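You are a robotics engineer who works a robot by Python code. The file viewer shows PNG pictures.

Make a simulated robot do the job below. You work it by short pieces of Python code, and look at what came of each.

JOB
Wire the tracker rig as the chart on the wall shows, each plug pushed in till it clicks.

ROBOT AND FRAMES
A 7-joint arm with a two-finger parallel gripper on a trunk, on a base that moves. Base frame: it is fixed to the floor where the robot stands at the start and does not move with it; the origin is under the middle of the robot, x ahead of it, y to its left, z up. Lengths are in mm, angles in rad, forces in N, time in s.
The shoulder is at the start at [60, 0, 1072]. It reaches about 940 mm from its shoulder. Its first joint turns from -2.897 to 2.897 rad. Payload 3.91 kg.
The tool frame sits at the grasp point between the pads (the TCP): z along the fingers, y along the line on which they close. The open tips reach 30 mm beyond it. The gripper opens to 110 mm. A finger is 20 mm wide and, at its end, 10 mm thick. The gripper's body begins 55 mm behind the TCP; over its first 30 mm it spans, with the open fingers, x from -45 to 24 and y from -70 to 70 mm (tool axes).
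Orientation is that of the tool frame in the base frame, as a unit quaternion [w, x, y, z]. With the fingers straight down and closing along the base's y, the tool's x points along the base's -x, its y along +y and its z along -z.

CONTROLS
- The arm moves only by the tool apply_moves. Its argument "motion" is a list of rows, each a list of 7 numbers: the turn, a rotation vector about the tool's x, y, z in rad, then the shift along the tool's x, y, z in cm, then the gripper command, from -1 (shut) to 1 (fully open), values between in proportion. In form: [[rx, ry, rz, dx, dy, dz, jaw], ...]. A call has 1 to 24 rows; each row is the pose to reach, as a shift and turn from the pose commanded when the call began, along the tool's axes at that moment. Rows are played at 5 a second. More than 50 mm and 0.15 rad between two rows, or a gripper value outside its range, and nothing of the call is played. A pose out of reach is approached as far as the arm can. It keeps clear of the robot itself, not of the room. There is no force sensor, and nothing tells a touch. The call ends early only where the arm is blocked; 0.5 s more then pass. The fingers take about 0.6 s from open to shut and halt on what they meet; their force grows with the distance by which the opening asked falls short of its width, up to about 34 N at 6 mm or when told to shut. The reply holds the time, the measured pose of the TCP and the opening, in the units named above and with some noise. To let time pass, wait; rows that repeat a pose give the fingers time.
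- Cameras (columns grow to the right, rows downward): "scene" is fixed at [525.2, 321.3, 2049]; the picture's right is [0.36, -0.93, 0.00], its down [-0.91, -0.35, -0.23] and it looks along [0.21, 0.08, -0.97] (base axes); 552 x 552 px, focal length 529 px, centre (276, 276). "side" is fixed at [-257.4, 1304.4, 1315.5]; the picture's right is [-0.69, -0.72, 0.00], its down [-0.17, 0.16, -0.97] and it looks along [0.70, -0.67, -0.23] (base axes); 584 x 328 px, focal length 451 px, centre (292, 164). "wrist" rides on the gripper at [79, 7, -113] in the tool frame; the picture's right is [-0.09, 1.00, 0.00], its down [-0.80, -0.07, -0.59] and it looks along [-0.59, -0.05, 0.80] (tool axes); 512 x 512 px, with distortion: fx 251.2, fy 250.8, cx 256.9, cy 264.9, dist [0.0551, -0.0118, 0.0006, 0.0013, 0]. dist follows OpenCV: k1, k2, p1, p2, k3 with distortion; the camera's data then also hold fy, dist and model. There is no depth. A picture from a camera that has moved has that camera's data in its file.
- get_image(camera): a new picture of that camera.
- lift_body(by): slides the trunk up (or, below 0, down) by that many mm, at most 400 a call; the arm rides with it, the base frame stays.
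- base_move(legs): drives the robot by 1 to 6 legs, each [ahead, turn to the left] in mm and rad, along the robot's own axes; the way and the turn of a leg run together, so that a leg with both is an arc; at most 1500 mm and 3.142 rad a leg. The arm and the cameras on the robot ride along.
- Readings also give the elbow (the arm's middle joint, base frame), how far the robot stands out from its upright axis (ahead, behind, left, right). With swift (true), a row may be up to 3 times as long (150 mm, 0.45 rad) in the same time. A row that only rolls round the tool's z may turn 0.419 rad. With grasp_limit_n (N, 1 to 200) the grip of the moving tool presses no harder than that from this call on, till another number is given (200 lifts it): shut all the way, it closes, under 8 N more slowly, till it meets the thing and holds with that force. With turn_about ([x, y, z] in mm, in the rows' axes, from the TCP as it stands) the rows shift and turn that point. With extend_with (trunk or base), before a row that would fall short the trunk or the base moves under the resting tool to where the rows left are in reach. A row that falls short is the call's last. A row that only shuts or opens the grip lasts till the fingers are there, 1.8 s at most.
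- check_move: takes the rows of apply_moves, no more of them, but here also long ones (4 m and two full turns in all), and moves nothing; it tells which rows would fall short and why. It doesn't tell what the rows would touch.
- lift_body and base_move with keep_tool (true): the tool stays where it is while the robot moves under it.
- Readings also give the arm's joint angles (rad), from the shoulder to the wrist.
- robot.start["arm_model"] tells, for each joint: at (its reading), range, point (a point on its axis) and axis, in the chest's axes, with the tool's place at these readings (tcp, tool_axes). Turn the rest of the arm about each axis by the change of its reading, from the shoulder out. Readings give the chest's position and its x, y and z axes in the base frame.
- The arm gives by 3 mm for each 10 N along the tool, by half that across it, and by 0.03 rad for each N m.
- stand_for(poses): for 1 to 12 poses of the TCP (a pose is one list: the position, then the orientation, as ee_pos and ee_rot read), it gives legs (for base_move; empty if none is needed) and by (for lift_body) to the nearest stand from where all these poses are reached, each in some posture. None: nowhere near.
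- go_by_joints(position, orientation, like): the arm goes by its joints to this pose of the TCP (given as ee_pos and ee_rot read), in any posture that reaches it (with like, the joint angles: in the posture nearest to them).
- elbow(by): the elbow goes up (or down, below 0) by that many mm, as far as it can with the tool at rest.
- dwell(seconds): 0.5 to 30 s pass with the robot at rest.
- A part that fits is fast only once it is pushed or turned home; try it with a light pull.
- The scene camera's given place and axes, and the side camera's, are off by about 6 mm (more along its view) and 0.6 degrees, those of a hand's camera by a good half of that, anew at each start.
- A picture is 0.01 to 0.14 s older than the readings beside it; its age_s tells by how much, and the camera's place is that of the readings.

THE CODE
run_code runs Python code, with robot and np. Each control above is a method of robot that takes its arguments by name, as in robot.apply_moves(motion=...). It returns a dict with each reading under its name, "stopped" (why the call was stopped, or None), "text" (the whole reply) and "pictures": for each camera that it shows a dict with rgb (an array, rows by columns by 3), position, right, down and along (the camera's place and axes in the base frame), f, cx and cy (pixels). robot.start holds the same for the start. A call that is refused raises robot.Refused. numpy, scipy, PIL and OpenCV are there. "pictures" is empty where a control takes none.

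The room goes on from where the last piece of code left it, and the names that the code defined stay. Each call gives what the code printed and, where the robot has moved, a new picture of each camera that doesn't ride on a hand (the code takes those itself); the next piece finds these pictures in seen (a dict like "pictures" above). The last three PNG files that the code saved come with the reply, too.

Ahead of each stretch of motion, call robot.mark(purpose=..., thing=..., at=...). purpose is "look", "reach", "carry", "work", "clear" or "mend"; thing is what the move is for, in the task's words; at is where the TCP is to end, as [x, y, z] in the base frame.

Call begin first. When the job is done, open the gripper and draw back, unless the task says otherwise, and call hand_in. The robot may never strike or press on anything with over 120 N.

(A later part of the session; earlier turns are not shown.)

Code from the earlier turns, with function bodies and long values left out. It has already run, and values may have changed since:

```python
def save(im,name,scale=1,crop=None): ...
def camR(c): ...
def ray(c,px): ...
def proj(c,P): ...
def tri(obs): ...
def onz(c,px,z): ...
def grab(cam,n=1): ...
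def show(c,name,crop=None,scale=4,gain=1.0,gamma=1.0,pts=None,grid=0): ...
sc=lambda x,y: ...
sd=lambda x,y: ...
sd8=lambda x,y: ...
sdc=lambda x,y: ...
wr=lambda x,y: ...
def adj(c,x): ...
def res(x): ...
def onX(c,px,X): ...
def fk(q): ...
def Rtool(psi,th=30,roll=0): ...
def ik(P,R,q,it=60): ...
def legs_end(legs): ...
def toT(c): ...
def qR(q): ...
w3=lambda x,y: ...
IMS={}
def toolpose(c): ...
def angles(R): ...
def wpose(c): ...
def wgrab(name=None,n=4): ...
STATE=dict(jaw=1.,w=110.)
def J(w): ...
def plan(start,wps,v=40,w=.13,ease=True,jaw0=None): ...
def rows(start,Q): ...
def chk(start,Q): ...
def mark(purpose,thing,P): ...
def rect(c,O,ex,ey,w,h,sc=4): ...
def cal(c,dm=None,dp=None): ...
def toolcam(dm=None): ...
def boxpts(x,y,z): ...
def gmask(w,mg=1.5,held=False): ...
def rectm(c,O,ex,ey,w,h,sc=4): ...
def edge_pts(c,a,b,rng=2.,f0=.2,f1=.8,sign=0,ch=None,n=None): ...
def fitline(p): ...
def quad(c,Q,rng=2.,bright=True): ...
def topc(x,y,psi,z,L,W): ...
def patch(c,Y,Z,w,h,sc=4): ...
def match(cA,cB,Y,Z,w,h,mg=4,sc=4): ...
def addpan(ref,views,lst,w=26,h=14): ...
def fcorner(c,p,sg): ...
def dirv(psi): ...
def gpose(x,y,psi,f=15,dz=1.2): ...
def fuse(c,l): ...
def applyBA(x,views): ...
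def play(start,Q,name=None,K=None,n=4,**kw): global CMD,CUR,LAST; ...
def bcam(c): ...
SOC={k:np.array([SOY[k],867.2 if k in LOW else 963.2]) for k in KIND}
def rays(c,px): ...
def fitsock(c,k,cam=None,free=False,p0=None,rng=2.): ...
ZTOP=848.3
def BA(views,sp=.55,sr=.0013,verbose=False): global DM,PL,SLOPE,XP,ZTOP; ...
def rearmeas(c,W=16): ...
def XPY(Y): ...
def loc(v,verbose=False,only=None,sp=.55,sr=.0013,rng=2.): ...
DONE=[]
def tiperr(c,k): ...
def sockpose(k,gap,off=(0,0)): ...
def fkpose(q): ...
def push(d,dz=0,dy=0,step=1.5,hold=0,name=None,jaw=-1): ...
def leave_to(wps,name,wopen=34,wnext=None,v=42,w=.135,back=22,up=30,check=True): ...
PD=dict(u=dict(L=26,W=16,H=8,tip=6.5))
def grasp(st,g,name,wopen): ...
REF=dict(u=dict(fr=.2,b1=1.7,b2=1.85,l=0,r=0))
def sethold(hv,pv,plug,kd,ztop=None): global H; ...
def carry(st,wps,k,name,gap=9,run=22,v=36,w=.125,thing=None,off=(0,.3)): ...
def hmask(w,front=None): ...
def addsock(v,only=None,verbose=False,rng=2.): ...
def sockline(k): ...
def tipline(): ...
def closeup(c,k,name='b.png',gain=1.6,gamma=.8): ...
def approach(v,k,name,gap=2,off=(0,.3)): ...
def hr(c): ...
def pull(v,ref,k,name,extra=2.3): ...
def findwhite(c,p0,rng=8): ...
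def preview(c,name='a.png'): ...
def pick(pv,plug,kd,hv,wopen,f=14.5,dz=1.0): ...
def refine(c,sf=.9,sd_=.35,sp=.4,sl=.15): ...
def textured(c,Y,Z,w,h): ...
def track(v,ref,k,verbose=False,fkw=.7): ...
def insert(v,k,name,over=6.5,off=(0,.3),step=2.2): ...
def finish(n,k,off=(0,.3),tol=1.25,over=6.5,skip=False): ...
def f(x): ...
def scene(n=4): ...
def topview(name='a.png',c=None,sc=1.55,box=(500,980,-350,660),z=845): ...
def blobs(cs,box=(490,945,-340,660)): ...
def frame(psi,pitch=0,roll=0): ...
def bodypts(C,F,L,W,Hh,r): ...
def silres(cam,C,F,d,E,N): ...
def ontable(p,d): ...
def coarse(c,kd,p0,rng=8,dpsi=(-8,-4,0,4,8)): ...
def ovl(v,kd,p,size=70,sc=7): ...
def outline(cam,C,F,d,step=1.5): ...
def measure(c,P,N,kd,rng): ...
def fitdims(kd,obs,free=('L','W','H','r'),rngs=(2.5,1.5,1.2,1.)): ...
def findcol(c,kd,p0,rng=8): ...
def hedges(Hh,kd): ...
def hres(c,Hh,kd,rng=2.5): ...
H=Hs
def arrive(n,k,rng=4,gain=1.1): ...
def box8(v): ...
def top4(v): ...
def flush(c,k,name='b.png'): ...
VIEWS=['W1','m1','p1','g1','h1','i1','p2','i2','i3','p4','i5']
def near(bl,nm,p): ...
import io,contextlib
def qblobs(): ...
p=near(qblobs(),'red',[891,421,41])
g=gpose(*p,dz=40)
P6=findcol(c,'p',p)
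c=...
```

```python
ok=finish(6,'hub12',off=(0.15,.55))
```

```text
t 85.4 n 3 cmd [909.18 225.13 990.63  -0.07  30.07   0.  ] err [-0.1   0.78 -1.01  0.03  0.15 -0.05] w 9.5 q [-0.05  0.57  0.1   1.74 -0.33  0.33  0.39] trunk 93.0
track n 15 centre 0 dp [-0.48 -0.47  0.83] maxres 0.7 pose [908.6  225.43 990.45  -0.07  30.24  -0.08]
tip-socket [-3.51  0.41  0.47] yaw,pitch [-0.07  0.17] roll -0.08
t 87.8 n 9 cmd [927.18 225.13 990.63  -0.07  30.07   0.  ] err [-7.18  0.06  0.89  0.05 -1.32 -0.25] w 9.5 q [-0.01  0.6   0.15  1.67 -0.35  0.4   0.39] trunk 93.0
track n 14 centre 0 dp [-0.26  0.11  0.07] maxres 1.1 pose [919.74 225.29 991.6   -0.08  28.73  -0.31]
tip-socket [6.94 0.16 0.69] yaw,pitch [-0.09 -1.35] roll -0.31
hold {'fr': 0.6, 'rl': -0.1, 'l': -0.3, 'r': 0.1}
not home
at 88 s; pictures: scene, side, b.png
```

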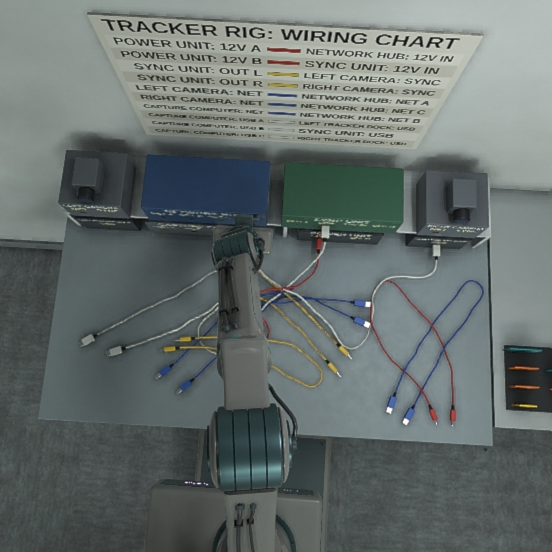

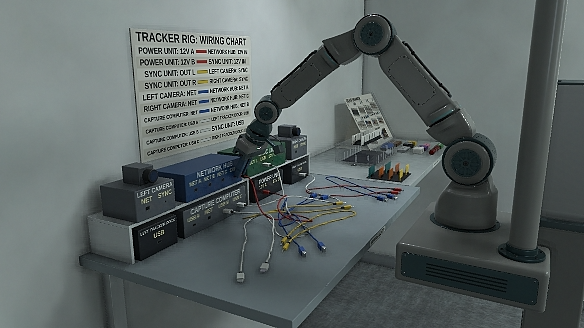

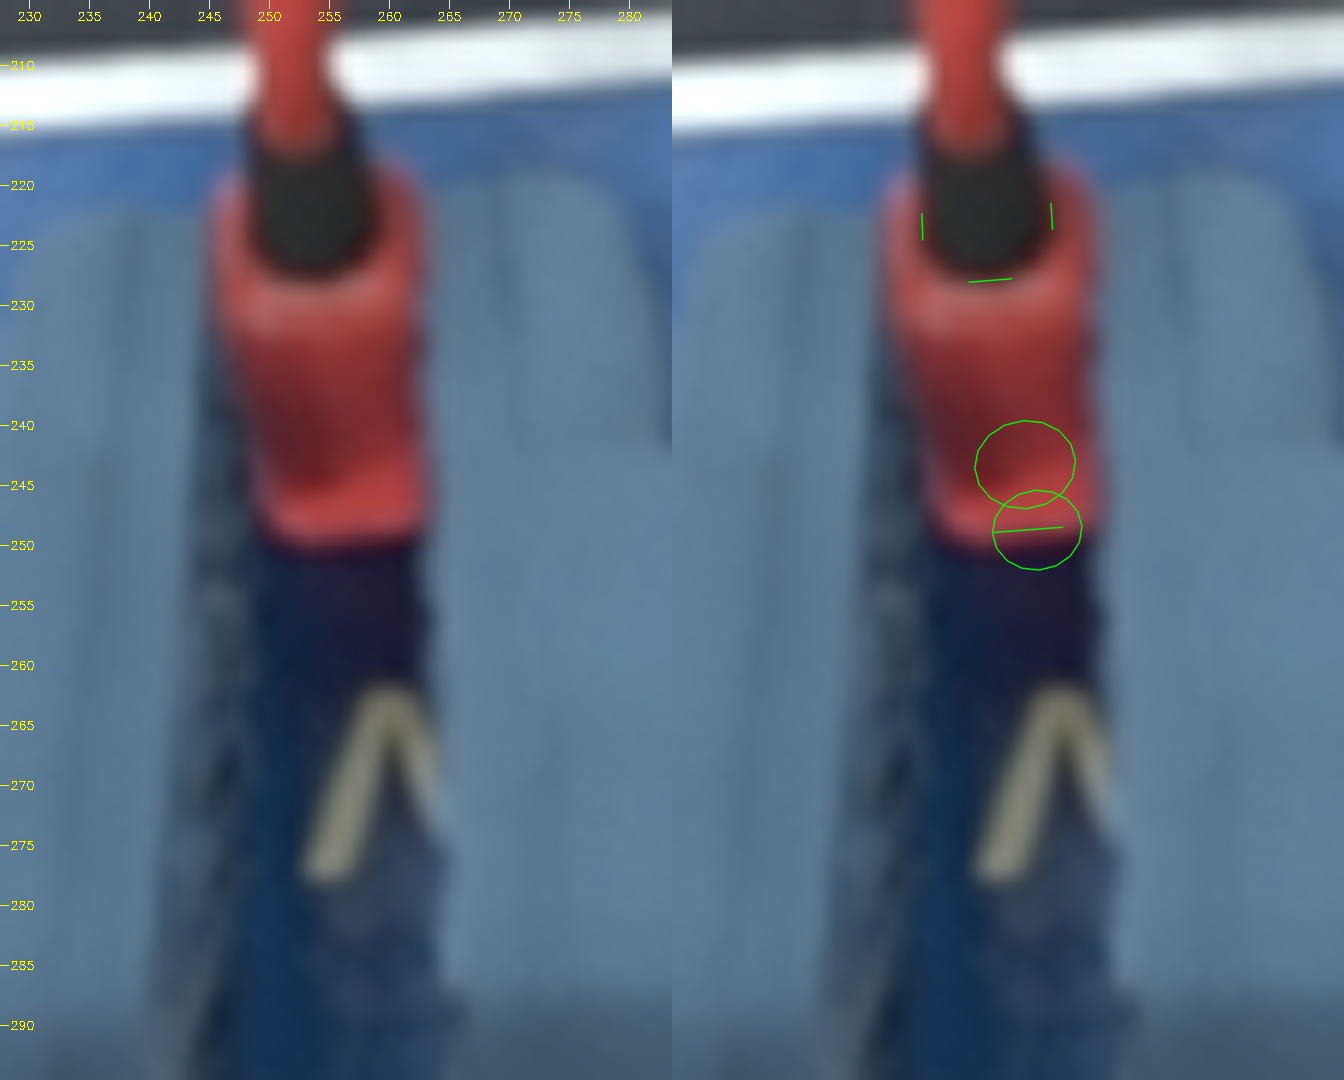

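```python
c=push(2.5,name='l6b');e=track('l6b','i6','hub12');hr(c)
e2=pull('l6b','i6','hub12','n6');print(e[0]+e[2]/.47,e2[0]+e2[2]/.47)
```

```text
t 88.4 n 2 cmd [929.68 225.13 990.63  -0.07  30.07   0.  ] err [-9.71 -0.28  1.11 -0.02 -1.65 -0.29] w 9.5 q [-0.01  0.61  0.15  1.66 -0.35  0.41  0.39] trunk 93.0
track n 14 centre 0 dp [-0.09  0.5   0.03] maxres 1.0 pose [919.88 225.36 991.77  -0.12  28.4   -0.32]
tip-socket [6.93 0.19 0.66] yaw,pitch [-0.13 -1.67] roll -0.32
hold {'fr': 0.6, 'rl': -0.1, 'l': -0.3, 'r': 0.0}
t 89.6 n 4 cmd [917.08 225.13 990.63  -0.07  30.07   0.  ] err [ 3.24 -0.11 -0.27 -0.02 -0.15 -0.01] w 9.5 q [-0.02  0.59  0.13  1.69 -0.36  0.36  0.41] trunk 93.0
track n 14 centre 0 dp [-1.08  0.23  0.53] maxres 0.7 pose [919.23 225.25 990.89  -0.09  29.96  -0.11]
tip-socket [7.   0.2  0.74] yaw,pitch [-0.09 -0.11] roll -0.11
hold {'fr': 0.6, 'rl': -0.1, 'l': -0.3, 'r': 0.0}
8.338542095307671 8.58153215103567
at 90 s; pictures: scene, side
```

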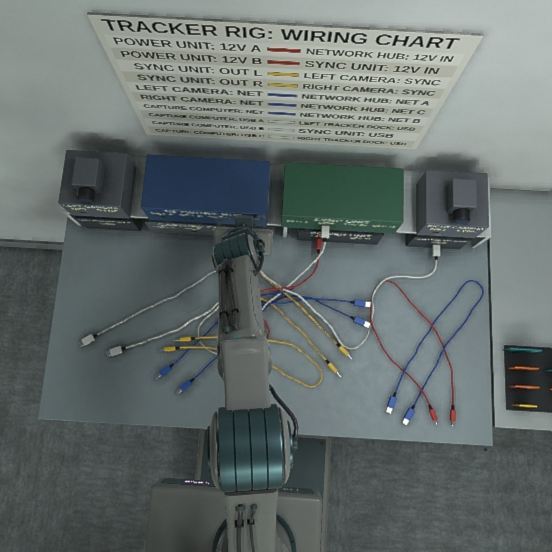

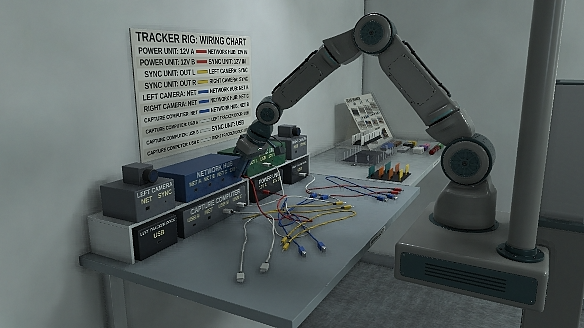

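```python
DONE.append('hub12');PD['p']['tip']=8.
def finish(n,k,off=(0,.3),tol=1.25,over=7.,skip=False):
    i,j,l,m=[a+str(n) for a in 'ijln'];tipL=PD[H['kd']]['tip'];inv=lambda e:e[0]+e[2]/.47
    if not skip:
        c=approach(i,k,j,3,off);e=track(j,i,k)
        if np.abs(e[1:]-off).max()>tol or c['nt']==0: closeup(c,k);print('not centred');return False
    c=insert(j,k,l,over,off);e=track(l,i,k);hr(c);closeup(c,k);print('depth measure %.2f of %.1f'%(inv(e),tipL))
    if inv(e)<tipL-.5 or e[0]<tipL-2: print('not home');return False
    e2=pull(l,i,k,m)
    ok=inv(e2)>inv(e)-.7
    print('HOLDS' if ok else 'CAME OUT')
    if ok: DONE.append(k)
    return ok
topview('b.png',sc=3,box=(540,960,280,660))
STATE.update(next='white cable plug',sock=None)
p=np.array([687.5,576,123])
g=gpose(*p,dz=40)
c=leave_to([[810,400,1025,50,30],g+[12,-15,55,-12,0,0],g],'p7',wopen=26,wnext=32)
P7=findwhite(c,p);c['bpose']=c['pose'].copy();preview(c);print(LAST['elbow'])
```

```text
t 94.7 n 19 cmd [695.67 563.42 911.8  123.    30.     0.  ] err [ 1.95  1.95  0.44 -0.05  0.07  0.13] w 31.9 q [ 0.06  1.1   1.08  1.62 -0.53  0.82 -1.16] trunk 93.0
white plug [686.1  575.13 124.44] res 0.34
[551.4, 359.7, 1229.7]
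at 95 s; pictures: scene, side, b.png, a.png
```

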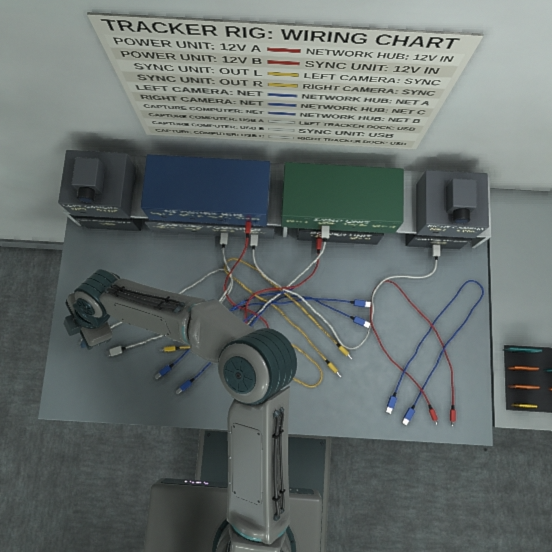

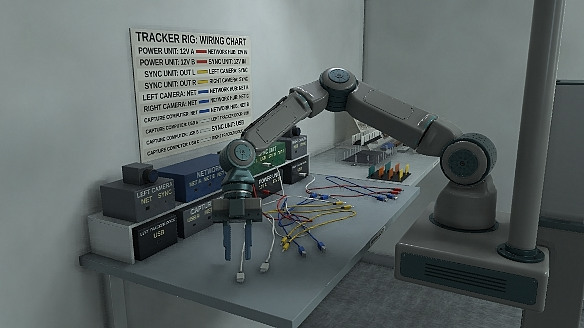

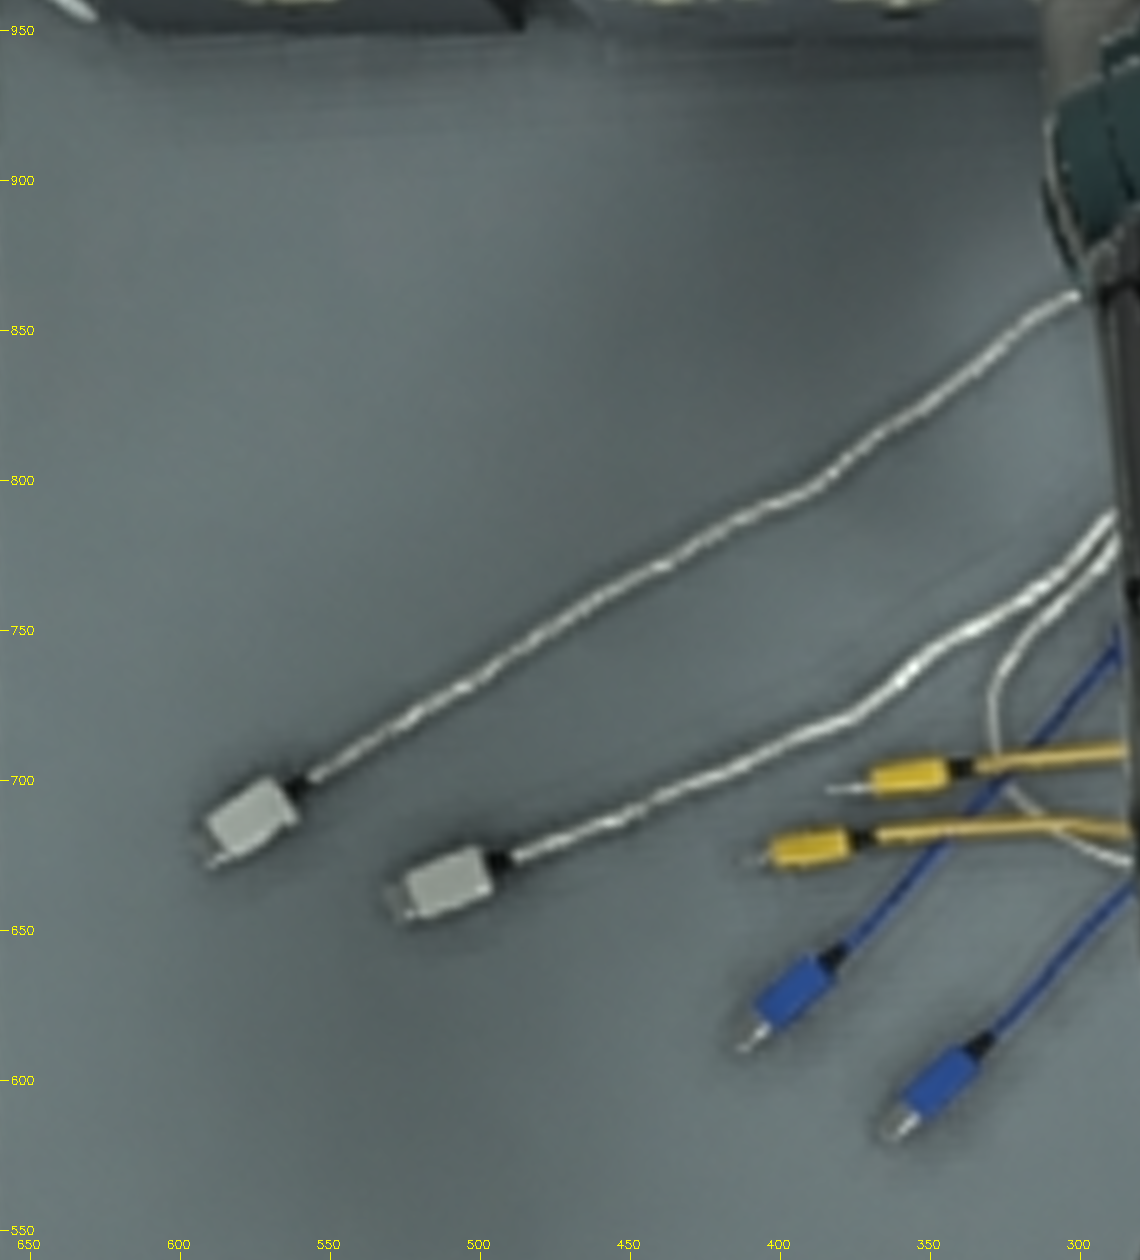

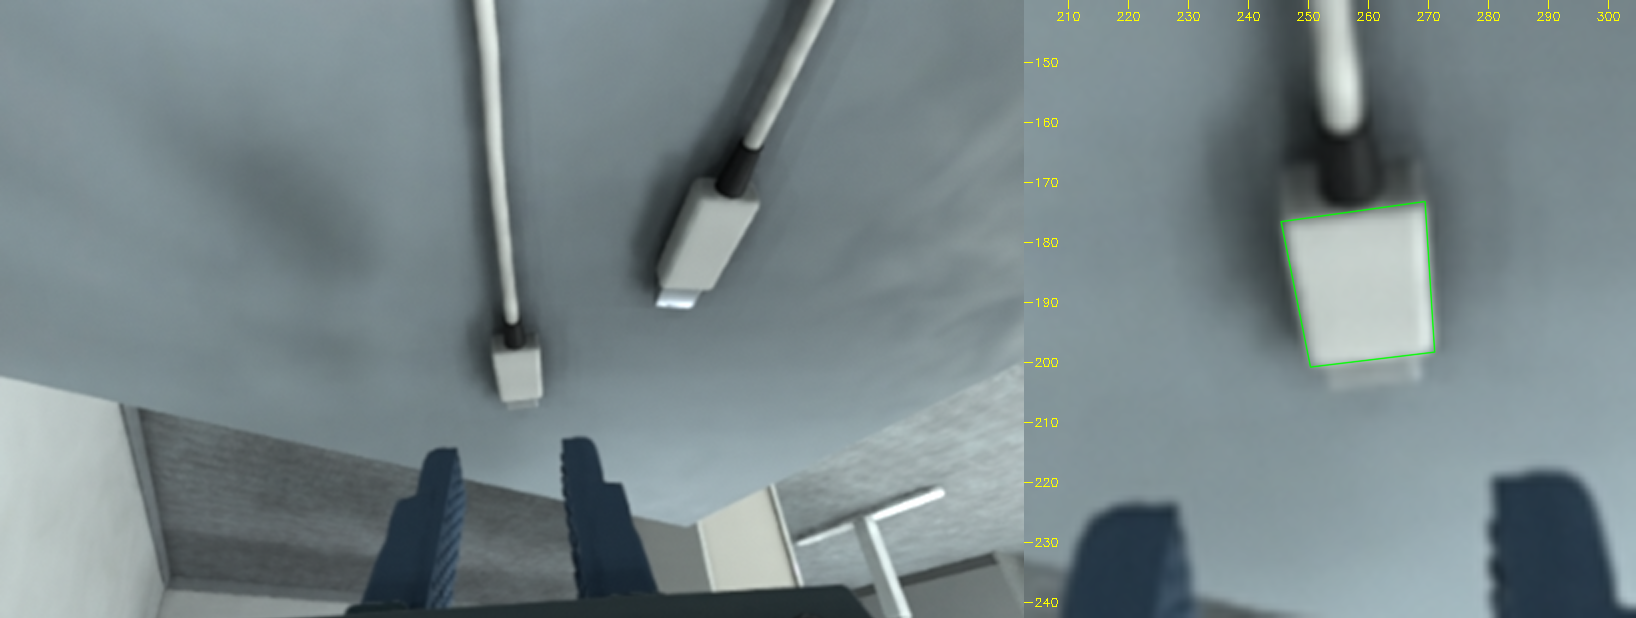

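```python
SOC['ldUSB'][0]=550.
c=pick('p7',P7,'u','h7',32)
if 14<LAST['gripper_width']<16:
    refine(c,sp=.7)
    c=carry(IMS['h7']['bpose'],[[700,563,912,120,30],[790,575,915,50,30],[845,552,900,5,30]],'ldUSB','i7',gap=13,thing='white cable plug to LEFT TRACKER DOCK: USB')
    arrive(7,'ldUSB');topview('c.png',sc=2.2,box=(520,960,-150,560))
```

```text
t 97.0 n 7 cmd [694.3  563.17 872.8  124.44  30.     0.  ] err [-0.3  -1.12 -0.23 -0.03  0.1   0.17] w 14.7 q [ 0.05  1.16  1.03  1.62 -0.56  0.78 -1.19] trunk 93.0
pose [694.02 562.13 872.99 124.41  30.05   0.13] fwd 15.19 down 28.19
res-ref {'fr': 0.5, 'rl': -0.1, 'l': 0.2, 'r': -0.1}
refine fwd,up,pitch,lat [ 0.17  0.11  0.48 -0.01]
hold {'fr': 0.2, 'rl': -0.3, 'l': 0.2, 'r': -0.1}
t 101.9 n 23 cmd [900.54 550.06 896.88  -0.07  29.57   0.  ] err [-0.77  0.21 -0.82  0.11  0.24  0.12] w 14.7 q [-0.86  1.   -0.37  1.25 -0.04  0.51  0.73] trunk 93.0
elbow [371.4, 553.0, 1249.0]
refine fwd,up,pitch,lat [-0.2  -0.    0.15 -0.01]
hold {'fr': 0.1, 'rl': -0.3, 'l': 0.0, 'r': 0.1}
   ldUSB [-0.14 -0.5 ] rms 3.6 con 50 frac 0.52 sc 1.15
   ccA [-0.23 -0.79] rms 2.7 con 85 frac 1.00 sc 1.13
loc ['ldUSB', 'ccA'] dp [ 0.31  0.14  0.58 -0.35 -0.15  0.27] res [ 0.03 -0.06  0.1   0.5 ] pose [900.08 550.41 896.64   0.05  29.81   0.1 ]
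tip-socket [-13.54   0.47   0.26] yaw,pitch [0.05 0.39] roll 0.10
at 102 s; pictures: scene, side, a.png, b.png, c.png
```

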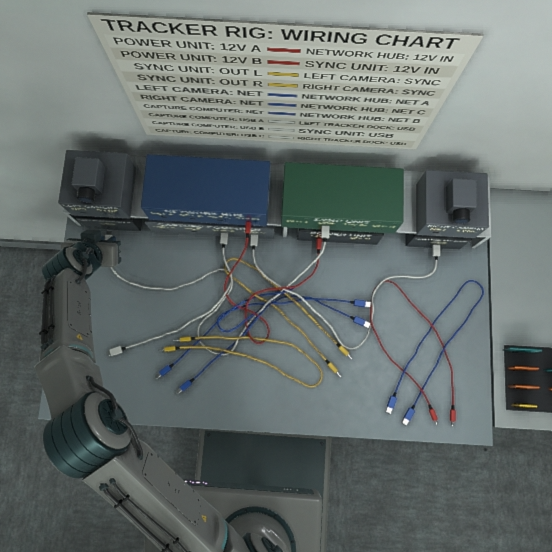

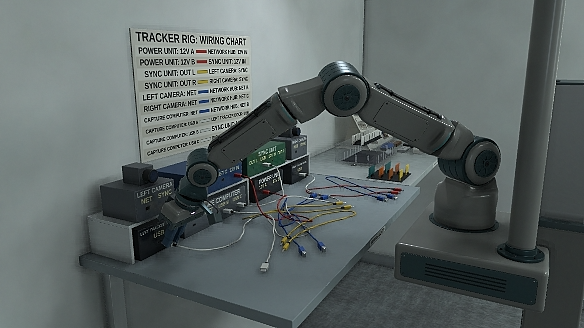

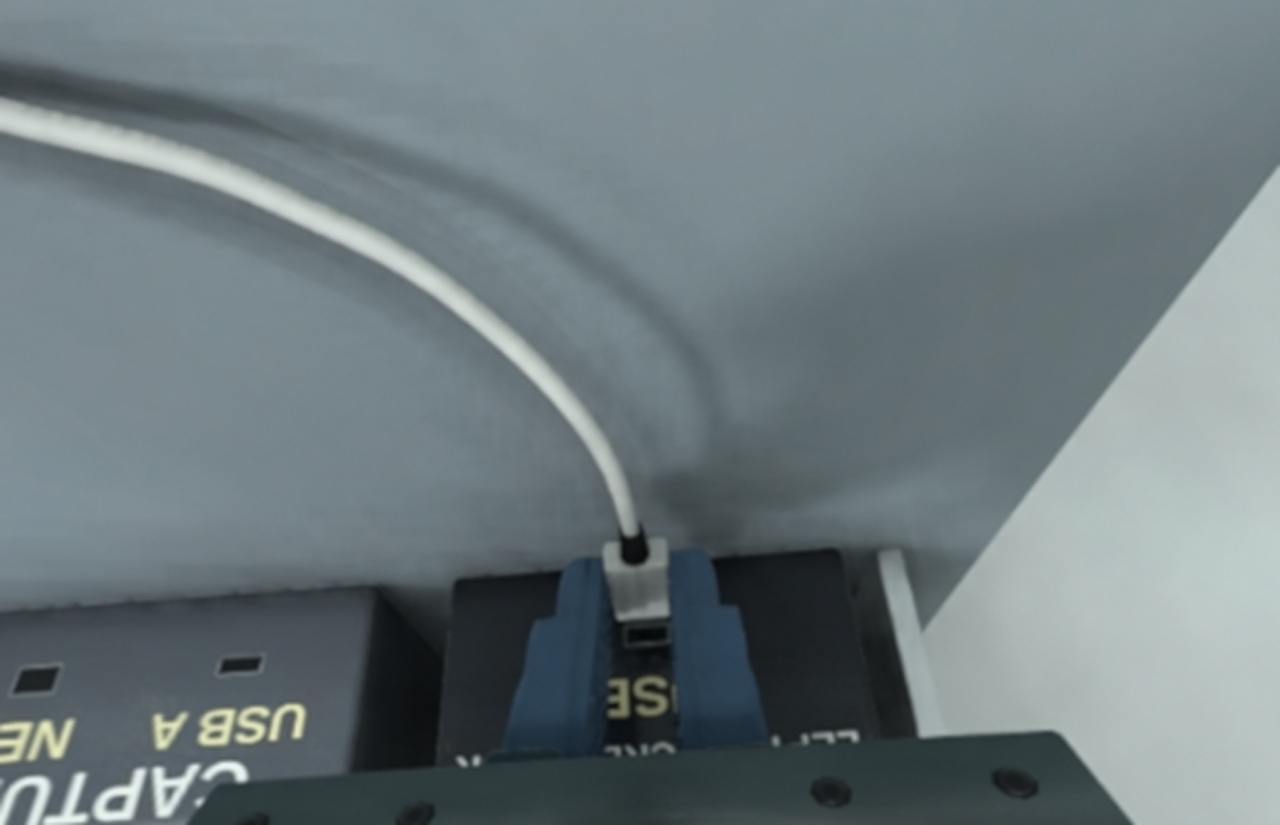

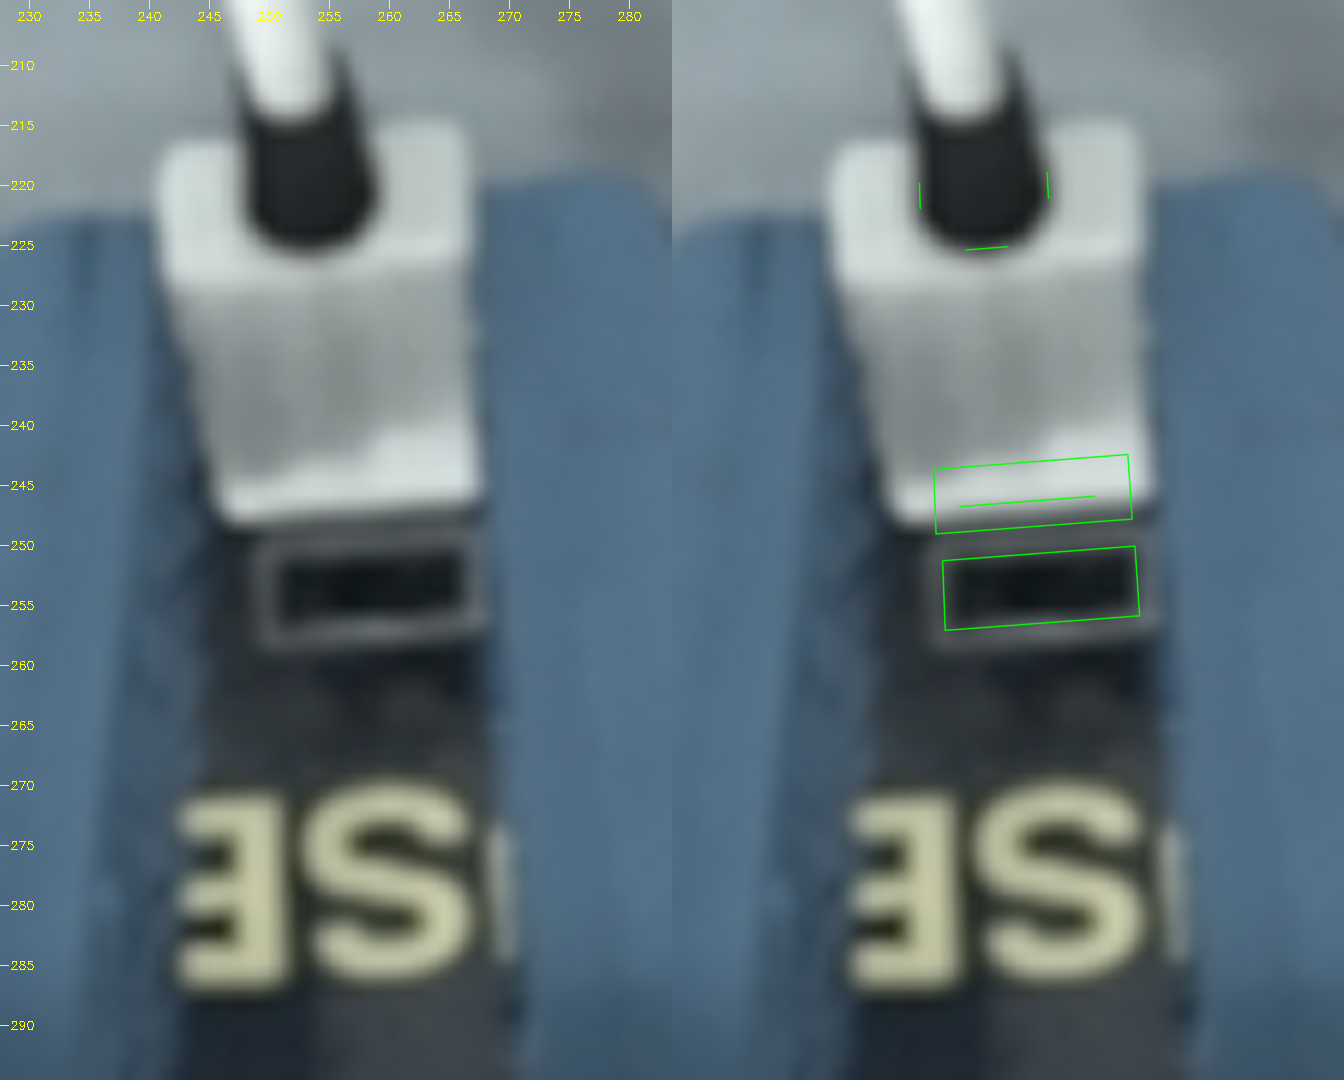

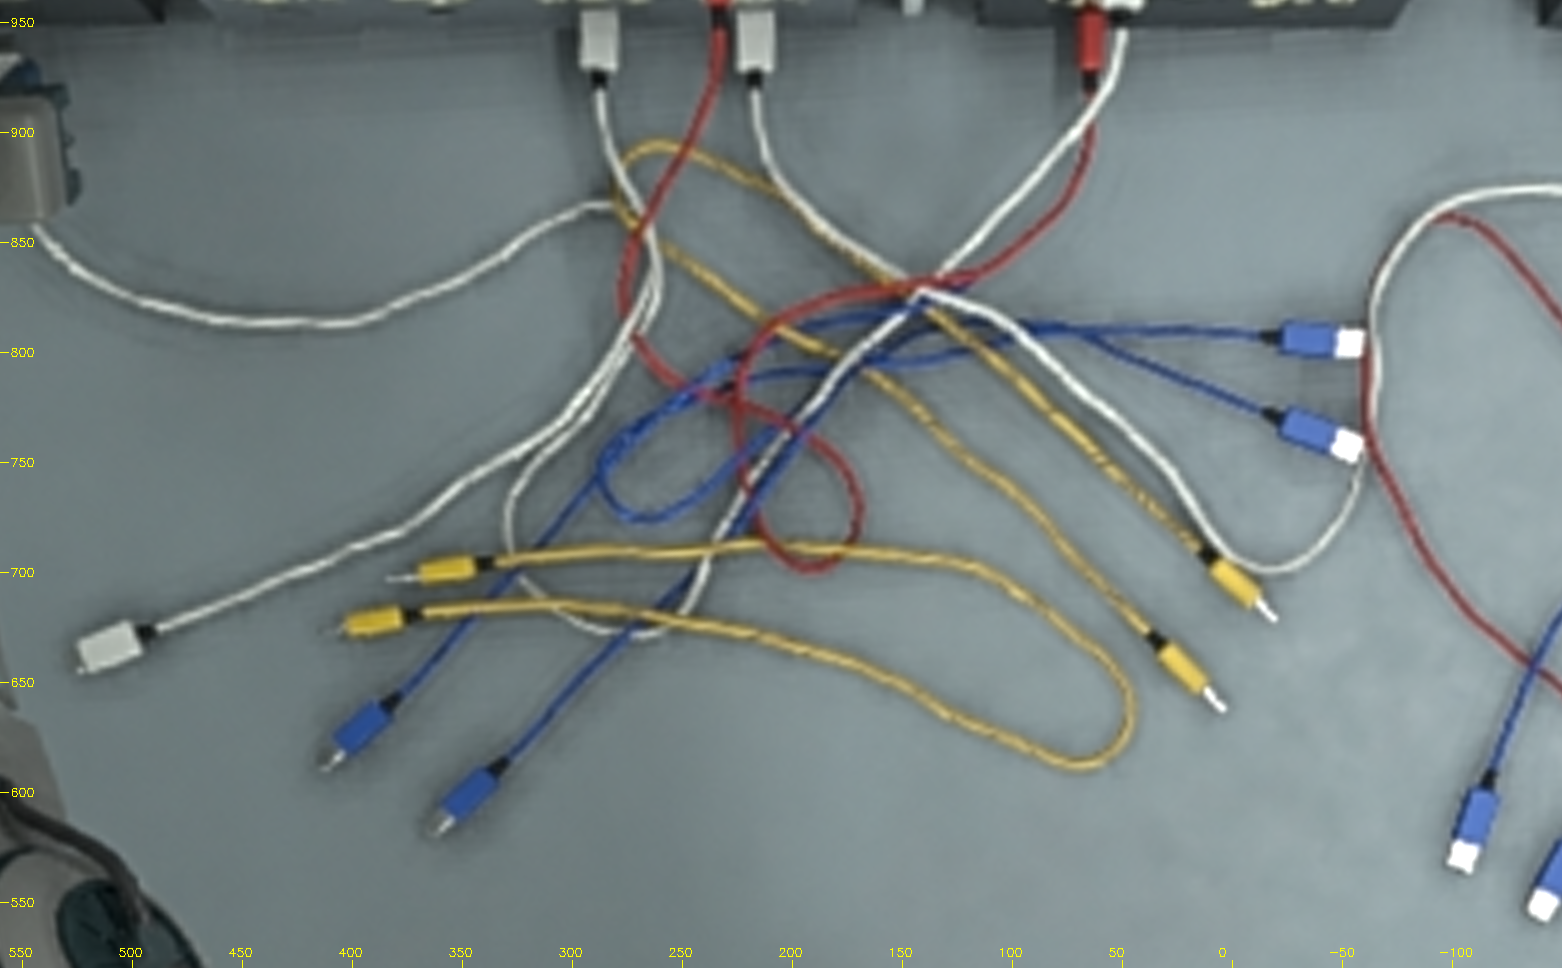

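```python
ok=finish(7,'ldUSB')
if ok:
    STATE.update(next='white cable plug',sock=None)
    p=np.array([665.5,511,110])
    g=gpose(*p,dz=40)
    c=leave_to([[790,530,955,50,30],g+[8,0,25,-8,0,0],g],'p8',wopen=30,wnext=32)
    P8=findwhite(c,p);c['bpose']=c['pose'].copy();preview(c)
```

```text
t 102.9 n 3 cmd [910.81 550.06 896.92  -0.07  29.42   0.  ] err [-0.45 -0.9   0.52  0.16 -0.09  0.12] w 14.7 q [-0.83  1.02 -0.35  1.21 -0.03  0.54  0.71] trunk 93.0
track n 7 centre 2 dp [-0.35  0.08  0.74] maxres 0.6 pose [910.01 549.24 898.18   0.1   29.32   0.07]
tip-socket [-3.85 -0.68  1.5 ] yaw,pitch [ 0.1 -0.1] roll 0.07
t 104.9 n 9 cmd [927.31 550.06 896.92  -0.07  29.42   0.  ] err [-6.92 -0.2  -0.37 -0.2  -0.89  0.2 ] w 14.7 q [-0.8   1.05 -0.34  1.13 -0.02  0.59  0.69] trunk 93.0
track n 8 centre 3 dp [0.35 0.41 0.85] maxres 0.6 pose [920.75 550.27 897.4   -0.31  28.47   0.11]
tip-socket [6.46 0.13 0.21] yaw,pitch [-0.31 -0.95] roll 0.11
hold {'fr': -0.4, 'rl': -0.2, 'l': 0.1, 'r': 0.1}
depth measure 6.92 of 6.5
t 105.8 n 3 cmd [917.95 550.06 896.92  -0.07  29.42   0.  ] err [ 2.4   0.94 -0.13 -0.15  0.07  0.24] w 14.7 q [-0.81  1.04 -0.35  1.16 -0.03  0.56  0.71] trunk 93.0
track n 7 centre 2 dp [-0.1  -0.87  0.05] maxres 0.5 pose [920.24 550.14 896.84  -0.26  29.51   0.29]
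tip-socket [6.48 0.11 0.27] yaw,pitch [-0.26  0.09] roll 0.29
hold {'fr': -0.4, 'rl': -0.2, 'l': 0.0, 'r': 0.1}
HOLDS
t 110.5 n 18 cmd [670.63 496.9  911.8  110.    30.     0.  ] err [ 0.92  2.37 -1.21 -0.23  0.09 -0.02] w 31.8 q [ 0.21  0.92  1.    1.93 -0.42  0.55 -1.06] trunk 93.0
white plug [665.7  508.45 111.97] res 0.18
at 110 s; pictures: scene, side, b.png, a.png
```

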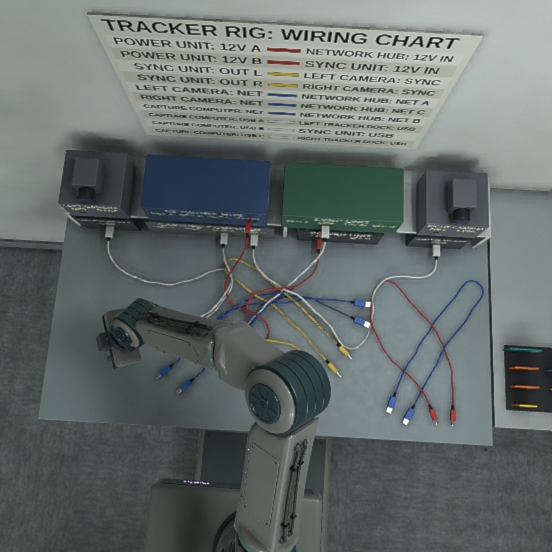

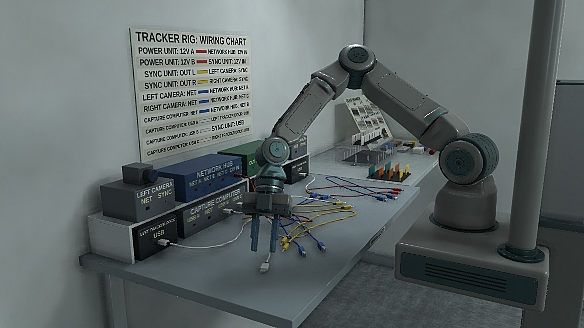

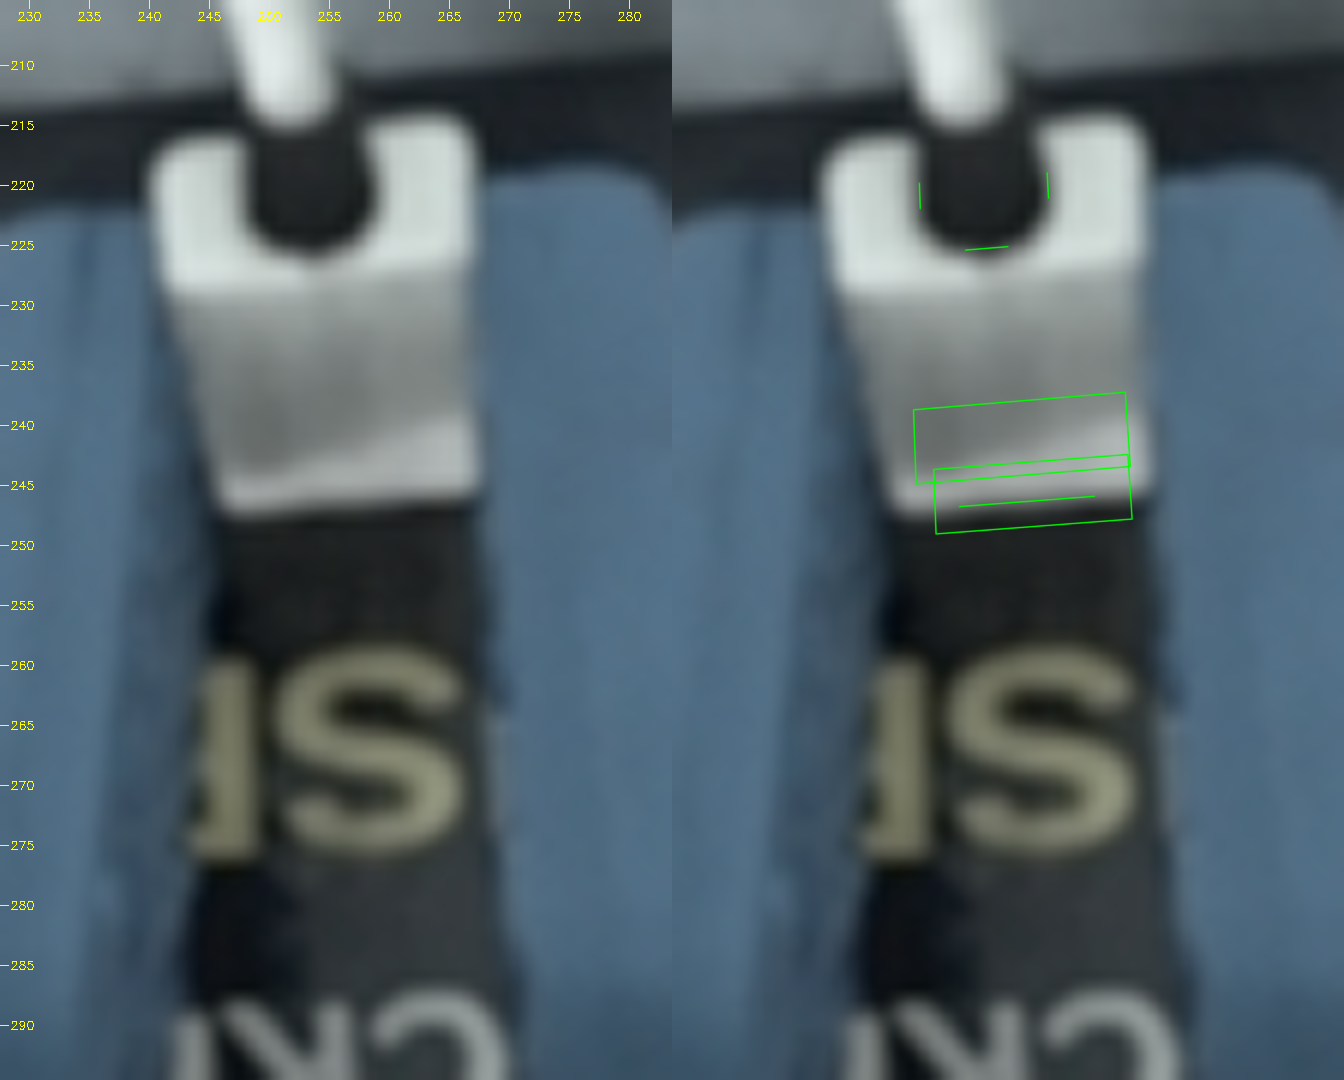

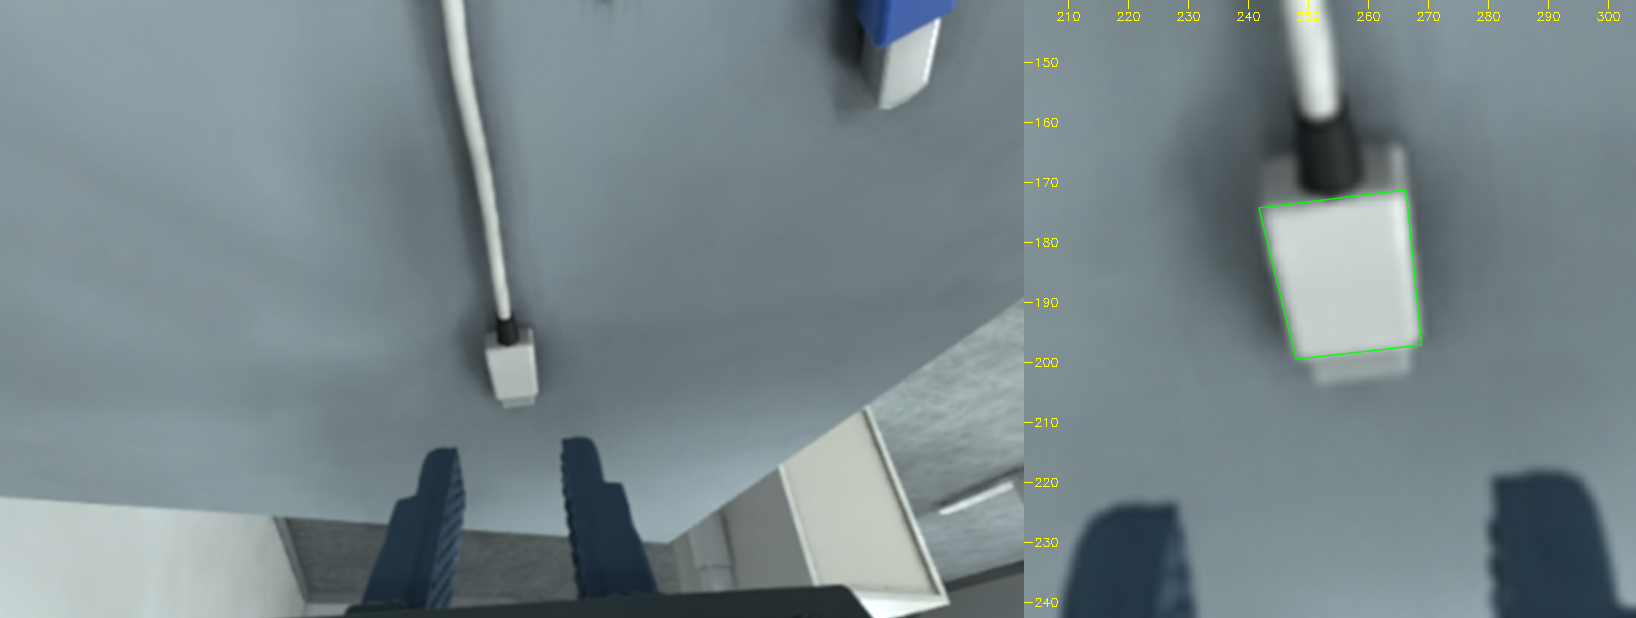

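```python
c=pick('p8',P8,'u','h8',32)
if 14<LAST['gripper_width']<16:
    refine(c,sp=.7)
    c=carry(IMS['h8']['bpose'],[[680,497,915,108,30],[785,500,922,45,30],[845,425,903,3,30]],'ccA','i8',gap=11,thing='white cable plug to CAPTURE COMPUTER: USB A')
    e=arrive(8,'ccA')
```

```text
t 112.8 n 7 cmd [671.13 495.   872.8  111.97  30.     0.  ] err [-0.41 -0.71  0.38 -0.16 -0.15  0.17] w 14.6 q [ 0.19  0.98  0.95  1.93 -0.47  0.51 -1.09] trunk 93.0
pose [670.66 494.37 873.19 111.78  29.83   0.16] fwd 14.91 down 28.39
res-ref {'fr': nan, 'rl': 0.1, 'l': 0.0, 'r': -0.4}
refine fwd,up,pitch,lat [ 0.07  0.01 -0.01  0.04]
hold {'fr': nan, 'rl': -0.0, 'l': 0.1, 'r': -0.3}
t 117.5 n 21 cmd [902.52 419.93 897.05  -0.07  29.84   0.  ] err [-0.41  0.79  0.32  0.35  0.02  0.22] w 14.6 q [-0.73  0.85 -0.39  1.57  0.17  0.29  0.36] trunk 93.0
elbow [393.7, 505.4, 1294.5]
refine fwd,up,pitch,lat [-0.35 -0.11 -0.01  0.01]
hold {'fr': -0.1, 'rl': -0.1, 'l': -0.2, 'r': 0.1}
   ccA [ 1.26 -0.78] rms 2.5 con 38 frac 0.42 sc 1.15
   ccNET [ 0.92 -0.89] rms 2.8 con 83 frac 1.00 sc 1.14
loc ['ccA', 'ccNET'] dp [ 0.42 -1.08  0.69 -0.19 -0.17 -0.02] res [-0.77  0.15  0.32  0.3 ] pose [902.53 419.63 898.06   0.28  29.87   0.21]
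tip-socket [-11.33   0.03   1.22] yaw,pitch [0.28 0.02] roll 0.21
at 117 s; pictures: scene, side, a.png, b.png
```

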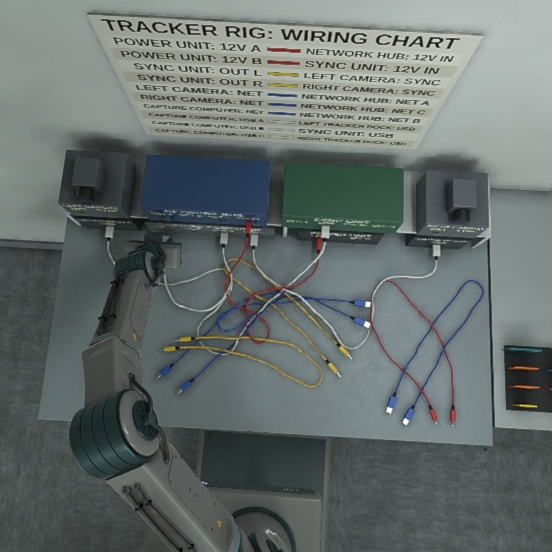

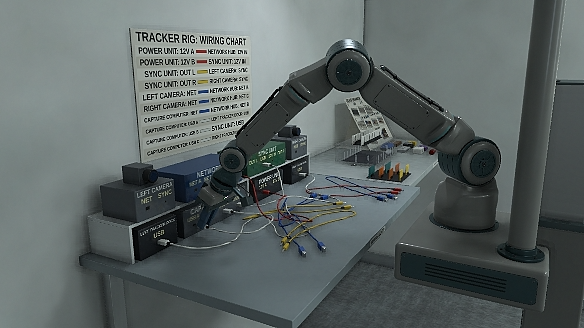

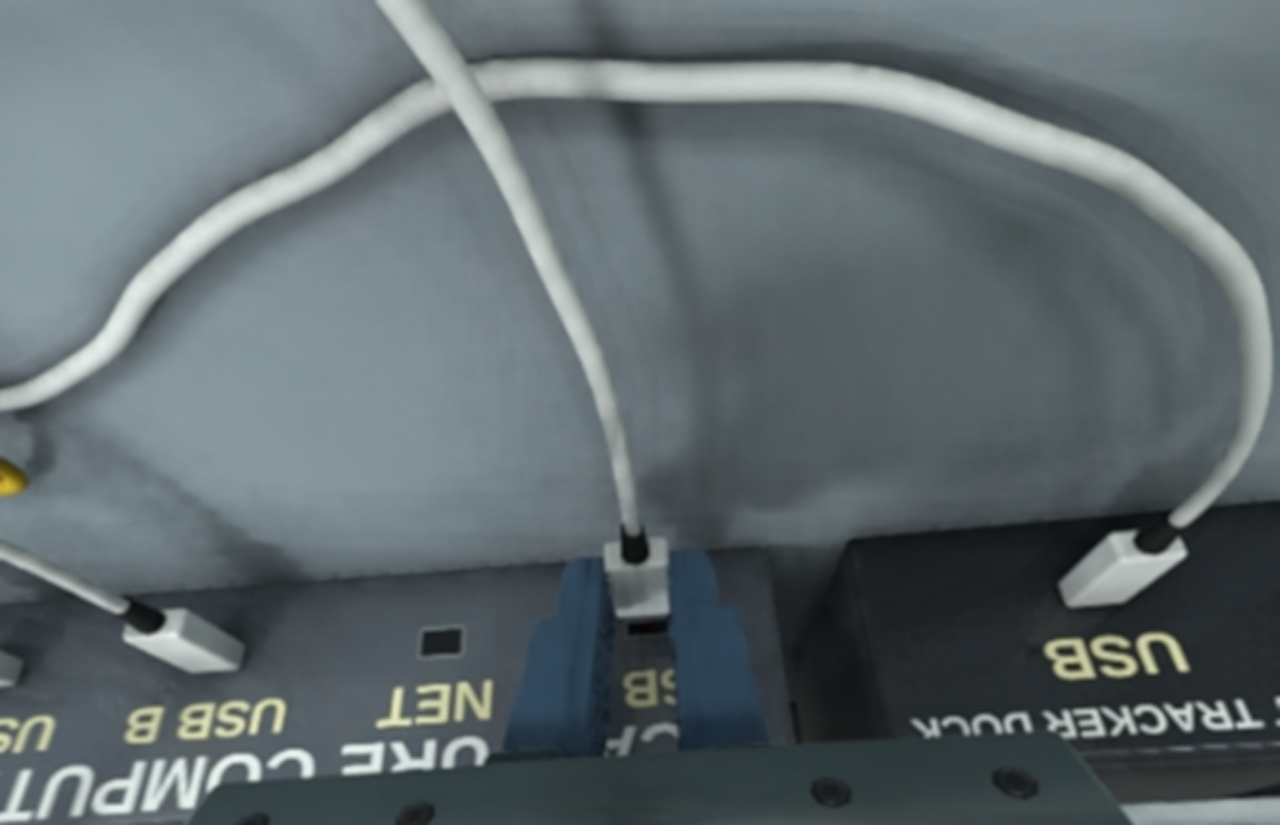

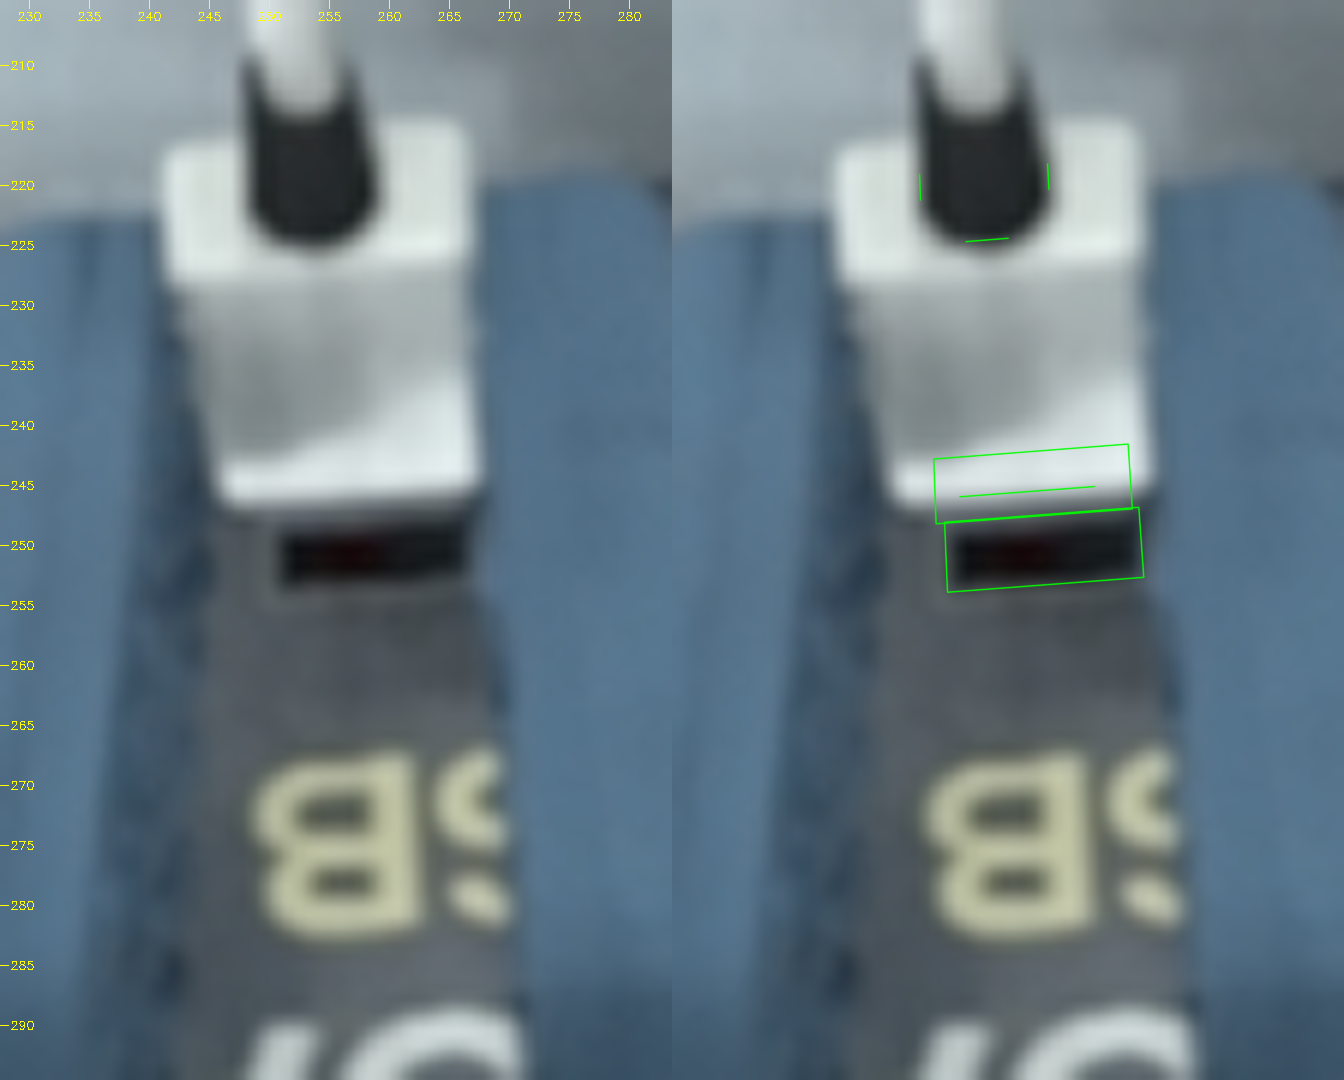

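```python
ok=finish(8,'ccA',off=(0.1,.3))
if ok:
    STATE.update(next='blue cable plug',sock=None)
    c=leave_to([[810,370,1020,-15,22],[765,265,1030,-45,10]],'t1',wopen=30,wnext=30)
    show(c,'a.png',(0,0,512,310),3,gain=1.15)
    im=rect(cal(c),[900,360,846],[0,-1,0],[-1,0,0],310,260,5);show(im,'c.png',scale=1,gain=1.2)
```

```text
t 118.4 n 3 cmd [910.87 420.02 897.15  -0.07  29.85   0.  ] err [-1.51 -0.21  0.57 -0.06  0.   -0.29] w 14.6 q [-0.73  0.87 -0.41  1.53  0.17  0.32  0.37] trunk 93.0
track n 13 centre 2 dp [ 0.81  0.08 -0.08] maxres 0.6 pose [910.17 419.89 897.64  -0.15  29.86  -0.33]
tip-socket [-3.69 -0.24  0.79] yaw,pitch [-0.15  0.01] roll -0.33
t 120.4 n 9 cmd [927.37 420.02 897.15  -0.07  29.85   0.  ] err [-8.15  1.52  0.46 -0.19 -0.9   0.13] w 14.6 q [-0.7   0.89 -0.38  1.48  0.17  0.35  0.36] trunk 93.0
track n 11 centre 1 dp [-0.18 -1.28  0.57] maxres 0.8 pose [919.04 420.27 898.18  -0.24  28.94   0.09]
tip-socket [4.71 0.29 0.79] yaw,pitch [-0.24 -0.91] roll 0.09
hold {'fr': -0.0, 'rl': -0.1, 'l': -0.1, 'r': 0.1}
depth measure 6.39 of 6.5
t 121.3 n 4 cmd [916.24 420.02 897.15  -0.07  29.85   0.  ] err [ 1.99  0.9  -0.24 -0.06  0.42  0.36] w 14.6 q [-0.71  0.88 -0.39  1.51  0.17  0.31  0.37] trunk 93.0
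track n 11 centre 1 dp [ 0.12 -0.84  0.53] maxres 0.8 pose [918.35 420.08 897.44  -0.13  30.27   0.34]
tip-socket [4.69 0.29 0.84] yaw,pitch [-0.13  0.42] roll 0.34
hold {'fr': -0.0, 'rl': -0.1, 'l': -0.1, 'r': -0.0}
HOLDS
t 124.6 n 11 cmd [ 765.  265. 1030.  -45.   10.    0.] err [-1.61  0.3  -3.02 -0.32 -0.16  0.28] w 29.9 q [-0.86  0.45 -0.75  1.88  0.22  0.83  0.82] trunk 93.0
at 125 s; pictures: scene, side, b.png, a.png, c.png
```

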